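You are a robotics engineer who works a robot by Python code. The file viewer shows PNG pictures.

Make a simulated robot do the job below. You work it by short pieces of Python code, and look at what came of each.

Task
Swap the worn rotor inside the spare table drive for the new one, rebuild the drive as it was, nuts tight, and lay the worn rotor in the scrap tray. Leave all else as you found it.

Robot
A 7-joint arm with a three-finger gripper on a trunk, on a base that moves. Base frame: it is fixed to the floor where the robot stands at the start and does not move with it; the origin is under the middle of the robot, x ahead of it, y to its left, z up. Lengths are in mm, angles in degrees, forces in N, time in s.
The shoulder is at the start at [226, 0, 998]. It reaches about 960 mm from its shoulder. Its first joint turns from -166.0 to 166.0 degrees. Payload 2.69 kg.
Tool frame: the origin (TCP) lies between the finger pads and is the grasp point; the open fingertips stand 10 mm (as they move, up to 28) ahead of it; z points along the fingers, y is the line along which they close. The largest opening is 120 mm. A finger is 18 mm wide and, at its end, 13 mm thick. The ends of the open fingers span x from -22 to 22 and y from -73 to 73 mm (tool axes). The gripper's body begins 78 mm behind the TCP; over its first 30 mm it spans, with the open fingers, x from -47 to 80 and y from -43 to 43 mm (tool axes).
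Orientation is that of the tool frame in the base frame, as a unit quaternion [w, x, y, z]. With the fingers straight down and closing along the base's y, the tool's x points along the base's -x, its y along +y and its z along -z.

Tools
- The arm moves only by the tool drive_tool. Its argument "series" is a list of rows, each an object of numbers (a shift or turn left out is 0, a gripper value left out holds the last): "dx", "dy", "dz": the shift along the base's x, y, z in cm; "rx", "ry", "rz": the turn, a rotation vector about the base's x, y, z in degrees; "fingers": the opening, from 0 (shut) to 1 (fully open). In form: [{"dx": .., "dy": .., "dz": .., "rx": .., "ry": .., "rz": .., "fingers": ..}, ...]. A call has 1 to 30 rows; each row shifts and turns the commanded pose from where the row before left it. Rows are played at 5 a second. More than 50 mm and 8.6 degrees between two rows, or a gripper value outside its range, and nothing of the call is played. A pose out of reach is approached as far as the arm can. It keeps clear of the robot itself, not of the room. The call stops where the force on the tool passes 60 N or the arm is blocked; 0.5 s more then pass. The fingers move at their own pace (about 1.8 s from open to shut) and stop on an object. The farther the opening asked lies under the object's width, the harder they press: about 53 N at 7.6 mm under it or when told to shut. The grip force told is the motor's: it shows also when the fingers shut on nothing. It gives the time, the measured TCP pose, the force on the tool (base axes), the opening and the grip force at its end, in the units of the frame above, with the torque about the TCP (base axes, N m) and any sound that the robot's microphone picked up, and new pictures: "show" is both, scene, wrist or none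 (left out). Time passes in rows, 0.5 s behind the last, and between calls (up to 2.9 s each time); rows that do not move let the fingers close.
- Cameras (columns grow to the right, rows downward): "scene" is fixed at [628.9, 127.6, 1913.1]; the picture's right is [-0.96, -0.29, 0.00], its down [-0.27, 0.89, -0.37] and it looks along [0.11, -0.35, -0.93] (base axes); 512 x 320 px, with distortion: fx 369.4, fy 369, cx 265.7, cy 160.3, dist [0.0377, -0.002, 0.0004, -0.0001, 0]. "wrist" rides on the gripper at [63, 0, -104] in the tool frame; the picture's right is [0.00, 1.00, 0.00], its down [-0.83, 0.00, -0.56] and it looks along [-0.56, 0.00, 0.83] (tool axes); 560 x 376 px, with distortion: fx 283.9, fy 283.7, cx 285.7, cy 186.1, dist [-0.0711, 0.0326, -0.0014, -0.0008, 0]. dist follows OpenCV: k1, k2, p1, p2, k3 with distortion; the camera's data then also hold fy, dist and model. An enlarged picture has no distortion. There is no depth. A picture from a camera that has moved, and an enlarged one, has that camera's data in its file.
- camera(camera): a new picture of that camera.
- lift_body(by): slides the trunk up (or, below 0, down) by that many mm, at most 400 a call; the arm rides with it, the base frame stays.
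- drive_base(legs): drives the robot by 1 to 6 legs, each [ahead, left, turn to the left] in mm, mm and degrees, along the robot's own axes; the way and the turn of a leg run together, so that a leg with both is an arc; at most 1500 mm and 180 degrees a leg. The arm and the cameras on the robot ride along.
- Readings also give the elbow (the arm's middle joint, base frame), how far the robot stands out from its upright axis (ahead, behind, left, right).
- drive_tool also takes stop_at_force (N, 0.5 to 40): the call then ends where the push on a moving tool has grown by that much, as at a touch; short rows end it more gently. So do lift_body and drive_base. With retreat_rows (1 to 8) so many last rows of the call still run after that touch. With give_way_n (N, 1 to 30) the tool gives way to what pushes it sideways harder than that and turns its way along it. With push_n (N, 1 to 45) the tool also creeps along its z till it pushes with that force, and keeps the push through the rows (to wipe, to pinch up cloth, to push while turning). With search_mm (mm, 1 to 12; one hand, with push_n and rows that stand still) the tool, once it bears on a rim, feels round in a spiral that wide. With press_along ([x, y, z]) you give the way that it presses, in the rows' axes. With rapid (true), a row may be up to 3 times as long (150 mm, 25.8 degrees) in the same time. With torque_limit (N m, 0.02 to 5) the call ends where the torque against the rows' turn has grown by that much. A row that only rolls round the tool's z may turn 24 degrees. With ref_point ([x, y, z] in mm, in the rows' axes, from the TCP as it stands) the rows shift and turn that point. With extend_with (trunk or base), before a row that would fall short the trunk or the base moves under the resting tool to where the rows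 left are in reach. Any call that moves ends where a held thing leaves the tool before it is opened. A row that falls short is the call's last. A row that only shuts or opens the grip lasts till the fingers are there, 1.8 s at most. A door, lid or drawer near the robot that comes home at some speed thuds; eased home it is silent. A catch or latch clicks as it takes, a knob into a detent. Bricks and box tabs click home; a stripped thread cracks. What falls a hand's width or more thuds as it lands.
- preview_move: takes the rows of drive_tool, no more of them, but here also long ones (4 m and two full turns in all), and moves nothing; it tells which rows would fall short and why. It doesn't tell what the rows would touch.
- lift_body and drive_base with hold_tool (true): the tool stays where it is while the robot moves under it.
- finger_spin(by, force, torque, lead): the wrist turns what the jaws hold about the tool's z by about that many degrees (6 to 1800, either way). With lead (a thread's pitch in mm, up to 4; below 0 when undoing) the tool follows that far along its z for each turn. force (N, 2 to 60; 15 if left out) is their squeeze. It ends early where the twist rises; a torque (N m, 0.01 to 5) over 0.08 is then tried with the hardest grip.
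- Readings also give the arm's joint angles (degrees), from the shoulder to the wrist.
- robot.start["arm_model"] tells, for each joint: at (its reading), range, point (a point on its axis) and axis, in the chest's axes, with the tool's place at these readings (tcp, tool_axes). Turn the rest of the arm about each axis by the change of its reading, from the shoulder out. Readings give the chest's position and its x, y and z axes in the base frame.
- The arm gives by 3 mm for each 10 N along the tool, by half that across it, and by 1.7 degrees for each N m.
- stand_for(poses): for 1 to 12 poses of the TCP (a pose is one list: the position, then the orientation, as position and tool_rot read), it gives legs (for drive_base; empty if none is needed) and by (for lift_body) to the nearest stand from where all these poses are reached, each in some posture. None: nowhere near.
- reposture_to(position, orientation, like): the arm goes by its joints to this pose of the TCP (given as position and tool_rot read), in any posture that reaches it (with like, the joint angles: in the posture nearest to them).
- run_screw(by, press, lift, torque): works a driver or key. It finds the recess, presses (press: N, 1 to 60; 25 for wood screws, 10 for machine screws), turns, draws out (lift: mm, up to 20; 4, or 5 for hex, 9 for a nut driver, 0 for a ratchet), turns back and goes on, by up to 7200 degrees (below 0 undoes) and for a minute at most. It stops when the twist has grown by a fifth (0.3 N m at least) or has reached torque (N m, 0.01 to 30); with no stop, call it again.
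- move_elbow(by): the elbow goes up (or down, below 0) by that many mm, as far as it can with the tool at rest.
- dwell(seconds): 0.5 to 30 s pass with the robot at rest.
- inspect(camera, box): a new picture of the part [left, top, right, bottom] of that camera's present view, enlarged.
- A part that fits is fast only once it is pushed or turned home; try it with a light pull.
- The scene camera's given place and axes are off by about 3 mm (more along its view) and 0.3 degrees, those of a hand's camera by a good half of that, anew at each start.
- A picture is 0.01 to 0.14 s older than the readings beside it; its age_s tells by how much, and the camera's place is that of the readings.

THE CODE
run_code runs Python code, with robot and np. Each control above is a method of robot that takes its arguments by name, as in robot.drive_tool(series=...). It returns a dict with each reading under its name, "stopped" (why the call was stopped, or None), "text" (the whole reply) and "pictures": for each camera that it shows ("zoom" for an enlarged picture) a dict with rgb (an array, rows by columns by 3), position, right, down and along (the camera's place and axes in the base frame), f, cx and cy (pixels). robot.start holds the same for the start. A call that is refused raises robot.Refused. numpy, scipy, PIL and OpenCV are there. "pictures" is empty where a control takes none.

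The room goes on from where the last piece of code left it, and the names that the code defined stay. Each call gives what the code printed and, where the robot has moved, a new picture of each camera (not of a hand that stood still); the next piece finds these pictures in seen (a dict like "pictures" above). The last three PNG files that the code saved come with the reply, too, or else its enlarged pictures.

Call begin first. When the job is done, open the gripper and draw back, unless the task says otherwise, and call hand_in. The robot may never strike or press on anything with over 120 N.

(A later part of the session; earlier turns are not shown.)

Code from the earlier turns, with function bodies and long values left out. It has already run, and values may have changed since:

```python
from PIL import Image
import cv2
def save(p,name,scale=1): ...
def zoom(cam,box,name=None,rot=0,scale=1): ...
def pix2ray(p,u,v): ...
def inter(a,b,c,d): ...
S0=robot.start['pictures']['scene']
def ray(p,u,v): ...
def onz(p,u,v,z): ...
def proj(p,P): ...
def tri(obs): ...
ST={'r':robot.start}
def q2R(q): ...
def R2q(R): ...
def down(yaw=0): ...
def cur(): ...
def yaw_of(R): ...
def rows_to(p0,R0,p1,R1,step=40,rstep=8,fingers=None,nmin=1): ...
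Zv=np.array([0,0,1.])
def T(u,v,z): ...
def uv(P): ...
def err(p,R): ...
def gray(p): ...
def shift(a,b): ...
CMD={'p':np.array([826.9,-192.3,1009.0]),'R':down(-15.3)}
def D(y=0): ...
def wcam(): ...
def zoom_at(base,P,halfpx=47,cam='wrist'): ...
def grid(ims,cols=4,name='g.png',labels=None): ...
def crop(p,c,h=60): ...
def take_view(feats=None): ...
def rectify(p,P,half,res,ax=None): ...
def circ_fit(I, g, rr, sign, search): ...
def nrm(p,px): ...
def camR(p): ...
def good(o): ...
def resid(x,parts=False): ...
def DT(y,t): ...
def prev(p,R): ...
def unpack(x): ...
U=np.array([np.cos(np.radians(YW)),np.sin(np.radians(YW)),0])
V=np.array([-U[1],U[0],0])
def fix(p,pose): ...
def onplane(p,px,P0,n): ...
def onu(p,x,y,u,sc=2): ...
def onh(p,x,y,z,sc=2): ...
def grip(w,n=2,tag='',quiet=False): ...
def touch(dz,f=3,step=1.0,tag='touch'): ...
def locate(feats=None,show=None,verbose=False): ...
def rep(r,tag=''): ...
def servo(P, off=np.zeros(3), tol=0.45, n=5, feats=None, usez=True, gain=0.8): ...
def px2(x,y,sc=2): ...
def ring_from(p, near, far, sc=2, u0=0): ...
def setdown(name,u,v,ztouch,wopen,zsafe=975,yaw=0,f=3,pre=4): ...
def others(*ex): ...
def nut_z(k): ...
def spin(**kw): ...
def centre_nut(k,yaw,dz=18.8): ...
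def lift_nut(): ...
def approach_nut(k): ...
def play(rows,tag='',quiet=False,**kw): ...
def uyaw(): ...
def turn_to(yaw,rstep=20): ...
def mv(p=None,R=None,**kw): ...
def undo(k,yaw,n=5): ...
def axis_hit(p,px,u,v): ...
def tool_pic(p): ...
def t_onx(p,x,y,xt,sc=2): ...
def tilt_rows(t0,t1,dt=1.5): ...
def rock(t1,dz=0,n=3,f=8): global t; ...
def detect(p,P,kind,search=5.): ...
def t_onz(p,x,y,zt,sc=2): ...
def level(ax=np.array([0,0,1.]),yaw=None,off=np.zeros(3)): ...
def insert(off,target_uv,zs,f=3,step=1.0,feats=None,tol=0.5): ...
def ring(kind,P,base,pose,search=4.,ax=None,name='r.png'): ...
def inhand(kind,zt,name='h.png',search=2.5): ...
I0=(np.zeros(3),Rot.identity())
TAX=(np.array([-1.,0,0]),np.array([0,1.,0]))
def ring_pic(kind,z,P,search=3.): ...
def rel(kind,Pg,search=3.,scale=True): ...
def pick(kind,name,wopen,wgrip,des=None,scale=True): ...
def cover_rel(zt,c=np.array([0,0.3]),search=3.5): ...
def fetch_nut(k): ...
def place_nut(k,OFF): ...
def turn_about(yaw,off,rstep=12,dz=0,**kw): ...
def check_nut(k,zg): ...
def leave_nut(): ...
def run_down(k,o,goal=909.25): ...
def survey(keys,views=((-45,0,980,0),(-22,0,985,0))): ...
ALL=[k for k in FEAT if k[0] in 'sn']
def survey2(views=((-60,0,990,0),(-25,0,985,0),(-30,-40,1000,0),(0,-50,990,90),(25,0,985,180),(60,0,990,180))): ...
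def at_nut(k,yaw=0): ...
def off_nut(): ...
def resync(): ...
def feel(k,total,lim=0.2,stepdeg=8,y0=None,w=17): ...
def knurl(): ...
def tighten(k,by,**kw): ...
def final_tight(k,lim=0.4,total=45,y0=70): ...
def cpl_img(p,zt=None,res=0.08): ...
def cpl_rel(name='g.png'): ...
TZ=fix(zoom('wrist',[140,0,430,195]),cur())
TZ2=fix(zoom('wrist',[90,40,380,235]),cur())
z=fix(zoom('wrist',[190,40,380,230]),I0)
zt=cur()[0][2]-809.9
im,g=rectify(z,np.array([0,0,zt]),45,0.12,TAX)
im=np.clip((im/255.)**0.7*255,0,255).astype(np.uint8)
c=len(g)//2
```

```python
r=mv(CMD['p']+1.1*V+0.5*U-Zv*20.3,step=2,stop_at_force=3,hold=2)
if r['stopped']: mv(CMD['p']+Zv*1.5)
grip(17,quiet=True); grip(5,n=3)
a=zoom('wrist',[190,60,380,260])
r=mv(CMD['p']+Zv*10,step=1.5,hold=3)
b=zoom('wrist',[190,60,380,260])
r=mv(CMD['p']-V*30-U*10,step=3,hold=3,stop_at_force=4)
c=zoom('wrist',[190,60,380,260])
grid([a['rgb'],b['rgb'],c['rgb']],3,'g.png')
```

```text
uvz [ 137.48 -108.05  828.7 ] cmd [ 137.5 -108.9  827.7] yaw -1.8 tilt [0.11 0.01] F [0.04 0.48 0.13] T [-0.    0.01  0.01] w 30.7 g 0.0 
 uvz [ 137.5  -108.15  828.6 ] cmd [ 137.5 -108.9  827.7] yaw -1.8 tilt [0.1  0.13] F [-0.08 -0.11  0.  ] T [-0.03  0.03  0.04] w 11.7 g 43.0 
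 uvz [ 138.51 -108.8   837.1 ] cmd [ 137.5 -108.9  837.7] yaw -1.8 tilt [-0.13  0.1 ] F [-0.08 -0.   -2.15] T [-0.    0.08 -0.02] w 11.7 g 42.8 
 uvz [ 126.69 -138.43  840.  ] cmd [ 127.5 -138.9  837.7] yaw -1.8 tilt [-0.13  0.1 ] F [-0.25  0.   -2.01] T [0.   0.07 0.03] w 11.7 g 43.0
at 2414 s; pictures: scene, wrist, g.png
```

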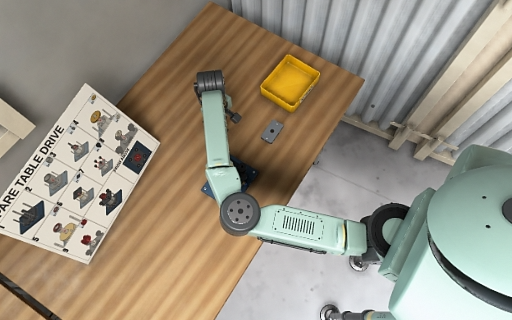

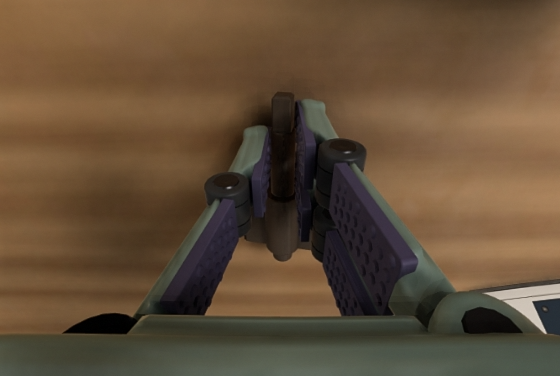

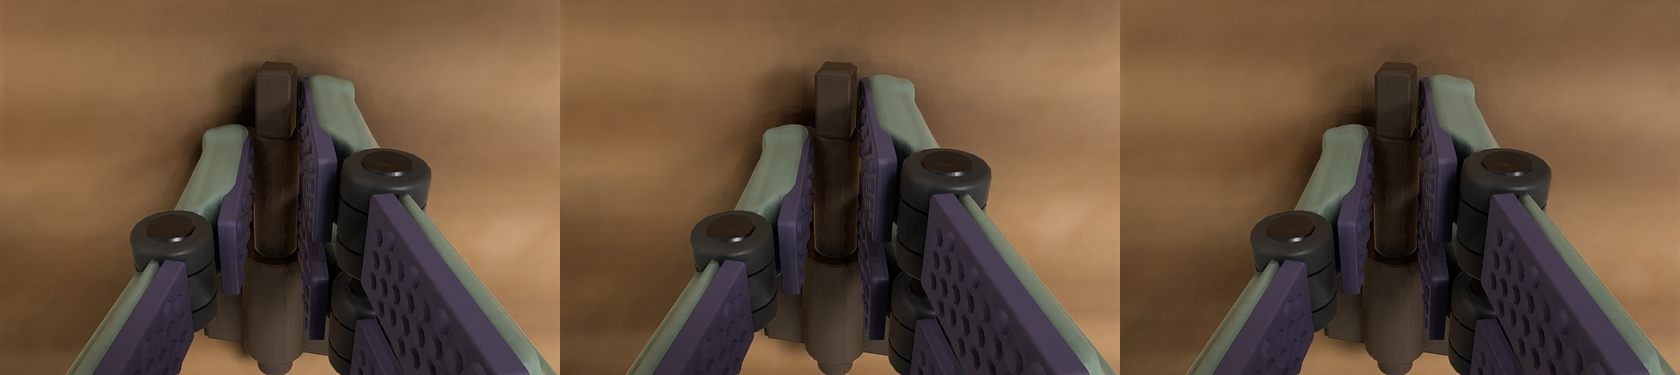

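```python
def chk(r): assert not r['stopped'] and r['grasp_force']>30 and r['grip_width']>10.5
chk(mv(T(60,-240,845),step=4.5))
chk(mv(T(45,-265,888),step=4))
chk(mv(T(0,-402,888),D(-3),step=5))
chk(mv(T(0,-402,842),step=3,stop_at_force=3))
save(wcam(),'a.png')
r=touch(18,3,0.7)
```

```text
uvz [  59.22 -237.71  847.  ] cmd [  60. -240.  845.] yaw -1.8 tilt [-0.13  0.1 ] F [-0.81 -0.43 -2.3 ] T [0.   0.07 0.  ] w 11.7 g 42.8 
 uvz [  44.95 -263.76  889.7 ] cmd [  45. -265.  888.] yaw -1.7 tilt [-0.11 -0.01] F [ 0.24  0.27 -1.6 ] T [ 0.    0.09 -0.01] w 11.7 g 43.0 
 uvz [  -2.14 -400.68  888.7 ] cmd [   0. -402.  888.] yaw -3.0 tilt [0.22 0.14] F [-0.14 -0.25 -1.6 ] T [-0.01  0.07 -0.02] w 11.7 g 43.1 
 uvz [  -2.14 -399.95  844.6 ] cmd [   0. -402.  842.] yaw -3.0 tilt [0.22 0.14] F [-0.05  0.19 -2.7 ] T [-0.01  0.06 -0.01] w 11.7 g 42.6 
touch uvz [  -2.05 -399.51  833.4 ] cmd [   0.  -402.   833.4] yaw -3.0 tilt [0.22 0.14] F [ 0.19  0.05 -3.1 ] T [-0.01  0.09 -0.01] w 11.7 g 43.2 STOP stopped in row 17: the force on the tool changed by as much as was asked; the commanded pose now lies on the row's line, as far along as the tool got
at 2437 s; pictures: scene, wrist, a.png
```

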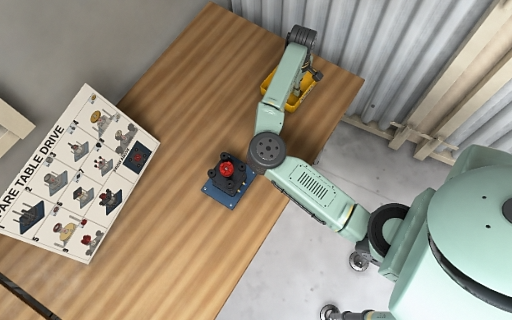

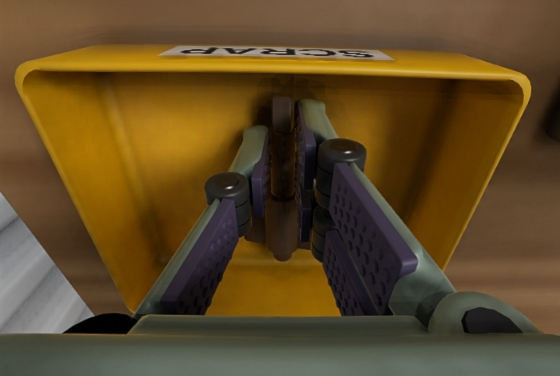

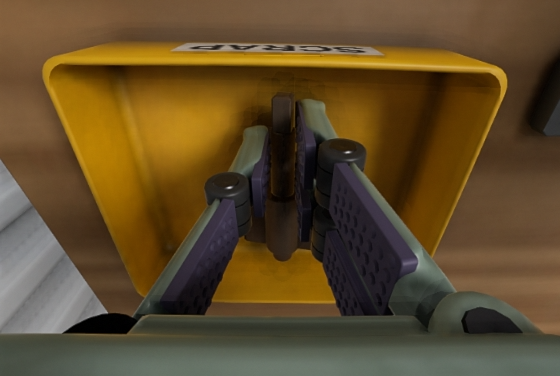

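```python
r=play([{'dz':-0.06}]*3+[{'dx':0}]*3)
grip(17,n=2,quiet=True); grip(32,n=2)
r=mv(CMD['p']+Zv*60,step=6,stop_at_force=4); assert not r['stopped']
mv(T(0,-390,985),D(0),fingers=1.0,quiet=True); grip(120,quiet=True)
save(zoom('wrist',[130,0,450,210]),'a.png',2)
mv(T(-60,-100,1000),D(0),quiet=True); resync()
dh=survey2()
mv(T(0,0,1010),D(180),quiet=True); turn_to(0,16); mv(T(-20,0,1010),D(0),quiet=True); locate(ALL)
save(zoom_at(ST['base'],T(0,0,880),100),'b.png',2)
```

```text
uvz [  -1.73 -398.8   833.  ] cmd [   0.  -402.   831.6] yaw -2.8 tilt [0.44 0.16] F [-0.27 -0.44  2.25] T [-0.02 -0.04 -0.01] w 11.7 g 42.5 
 uvz [  -1.76 -398.71  833.1 ] cmd [   0.  -402.   831.6] yaw -2.7 tilt [0.23 0.03] F [ 0.16 -0.14 -0.11] T [ 0.01  0.   -0.03] w 31.9 g 0.1 
 uvz [  -1.18 -398.55  891.1 ] cmd [   0.  -402.   891.6] yaw -2.7 tilt [0.11 0.01] F [-0.17 -0.88 -0.3 ] T [ 0.03 -0.03  0.  ] w 31.9 g 0.1 
{'nNL': -0.27, 'nNR': -0.33, 'nFL': -0.24, 'nFR': -0.34} sd [0.06 0.06 0.05 0.05] [8, 8, 7, 6, 7, 8] rms 0.9902791441524743
at 2467 s; pictures: scene, wrist, a.png, b.png
```

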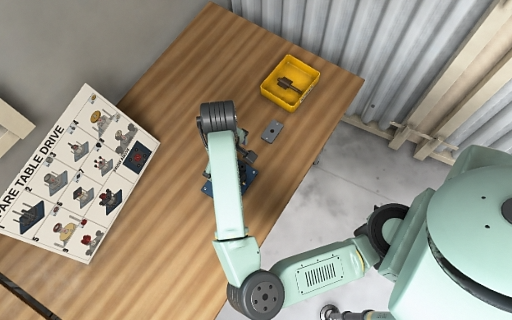

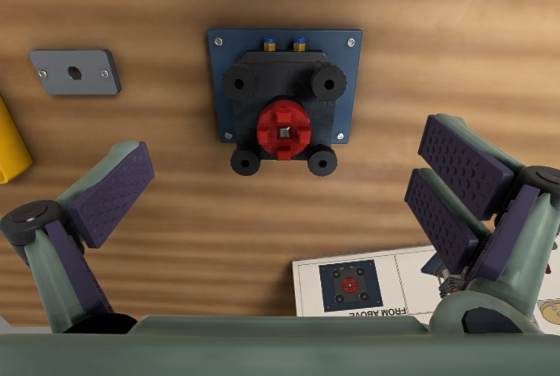

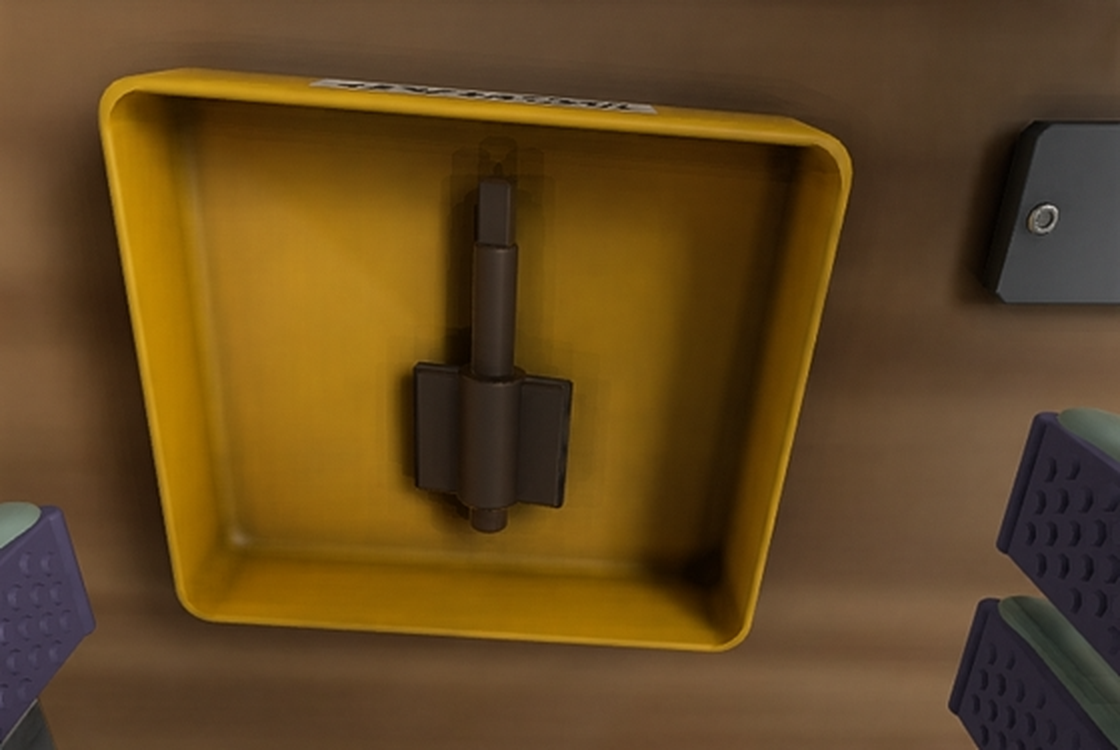

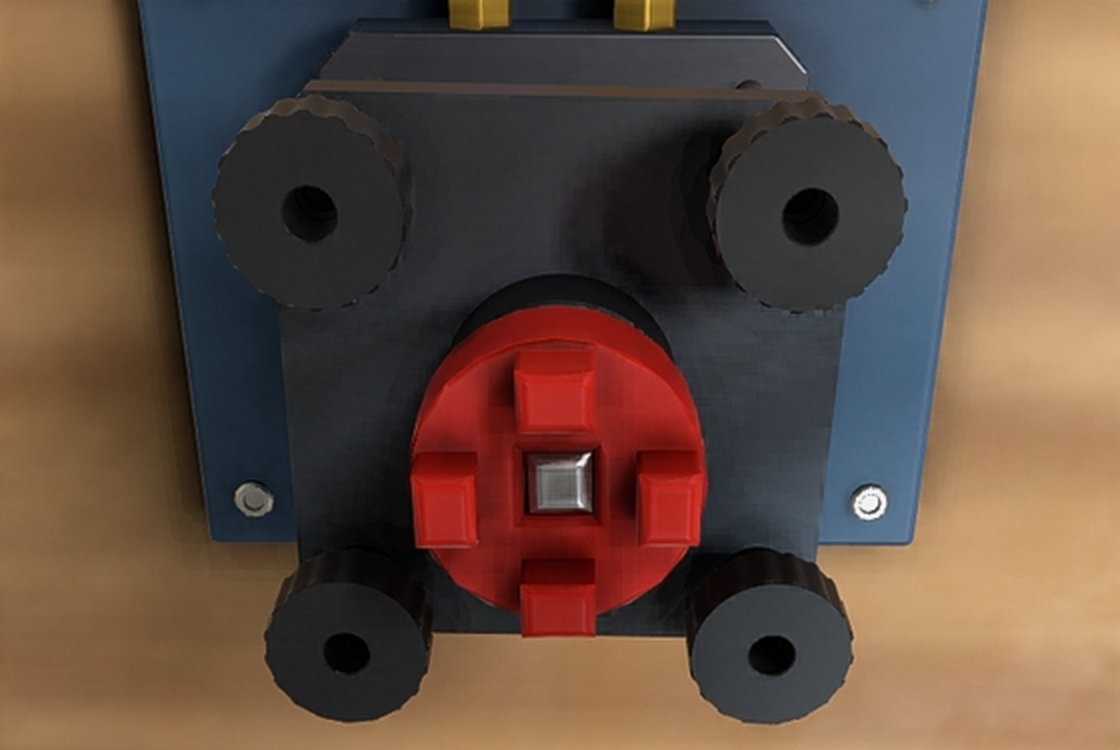

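```python
mv(T(-60,-40,1070),D(0),quiet=True)
r=mv(T(-190,-230,1070),D(0),step=25,hold=3)
sc=robot.camera(camera='scene')['pictures']['scene']
grid([S0['rgb'],sc['rgb']],2,'g.png',['start','end'])
save(zoom('scene',[180,45,340,220]),'a.png',2)
```

```text
uvz [-190.41 -228.76 1069.8 ] cmd [-190. -230. 1070.] yaw 0.1 tilt [-0.03  0.23] F [-0.24 -0.65  0.16] T [ 0.03 -0.    0.01] w 119.9 g 0.0
at 2470 s; pictures: scene, wrist, g.png, a.png
```

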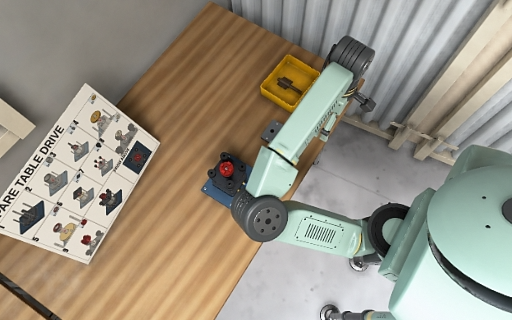

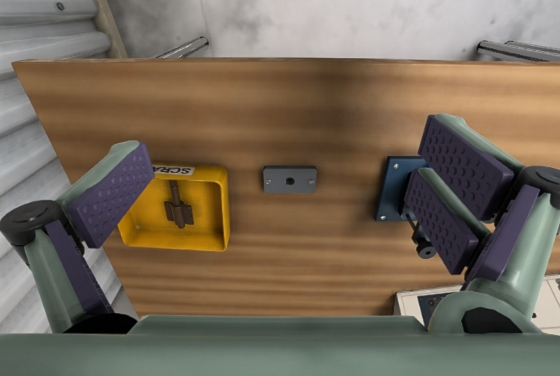

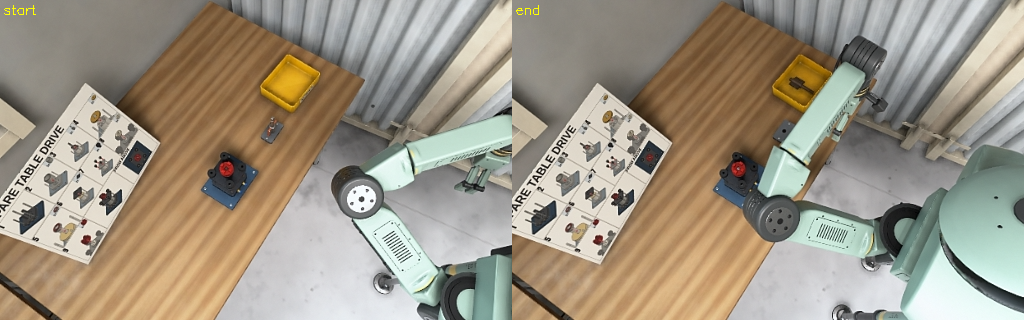

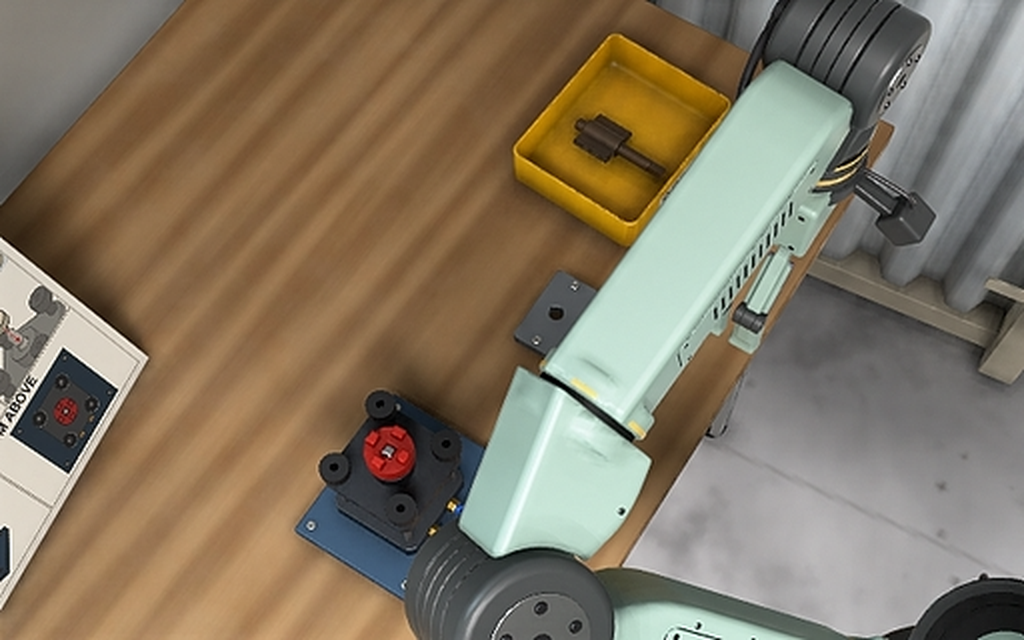

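Request:
hand_in()

```text
Handed in.
```

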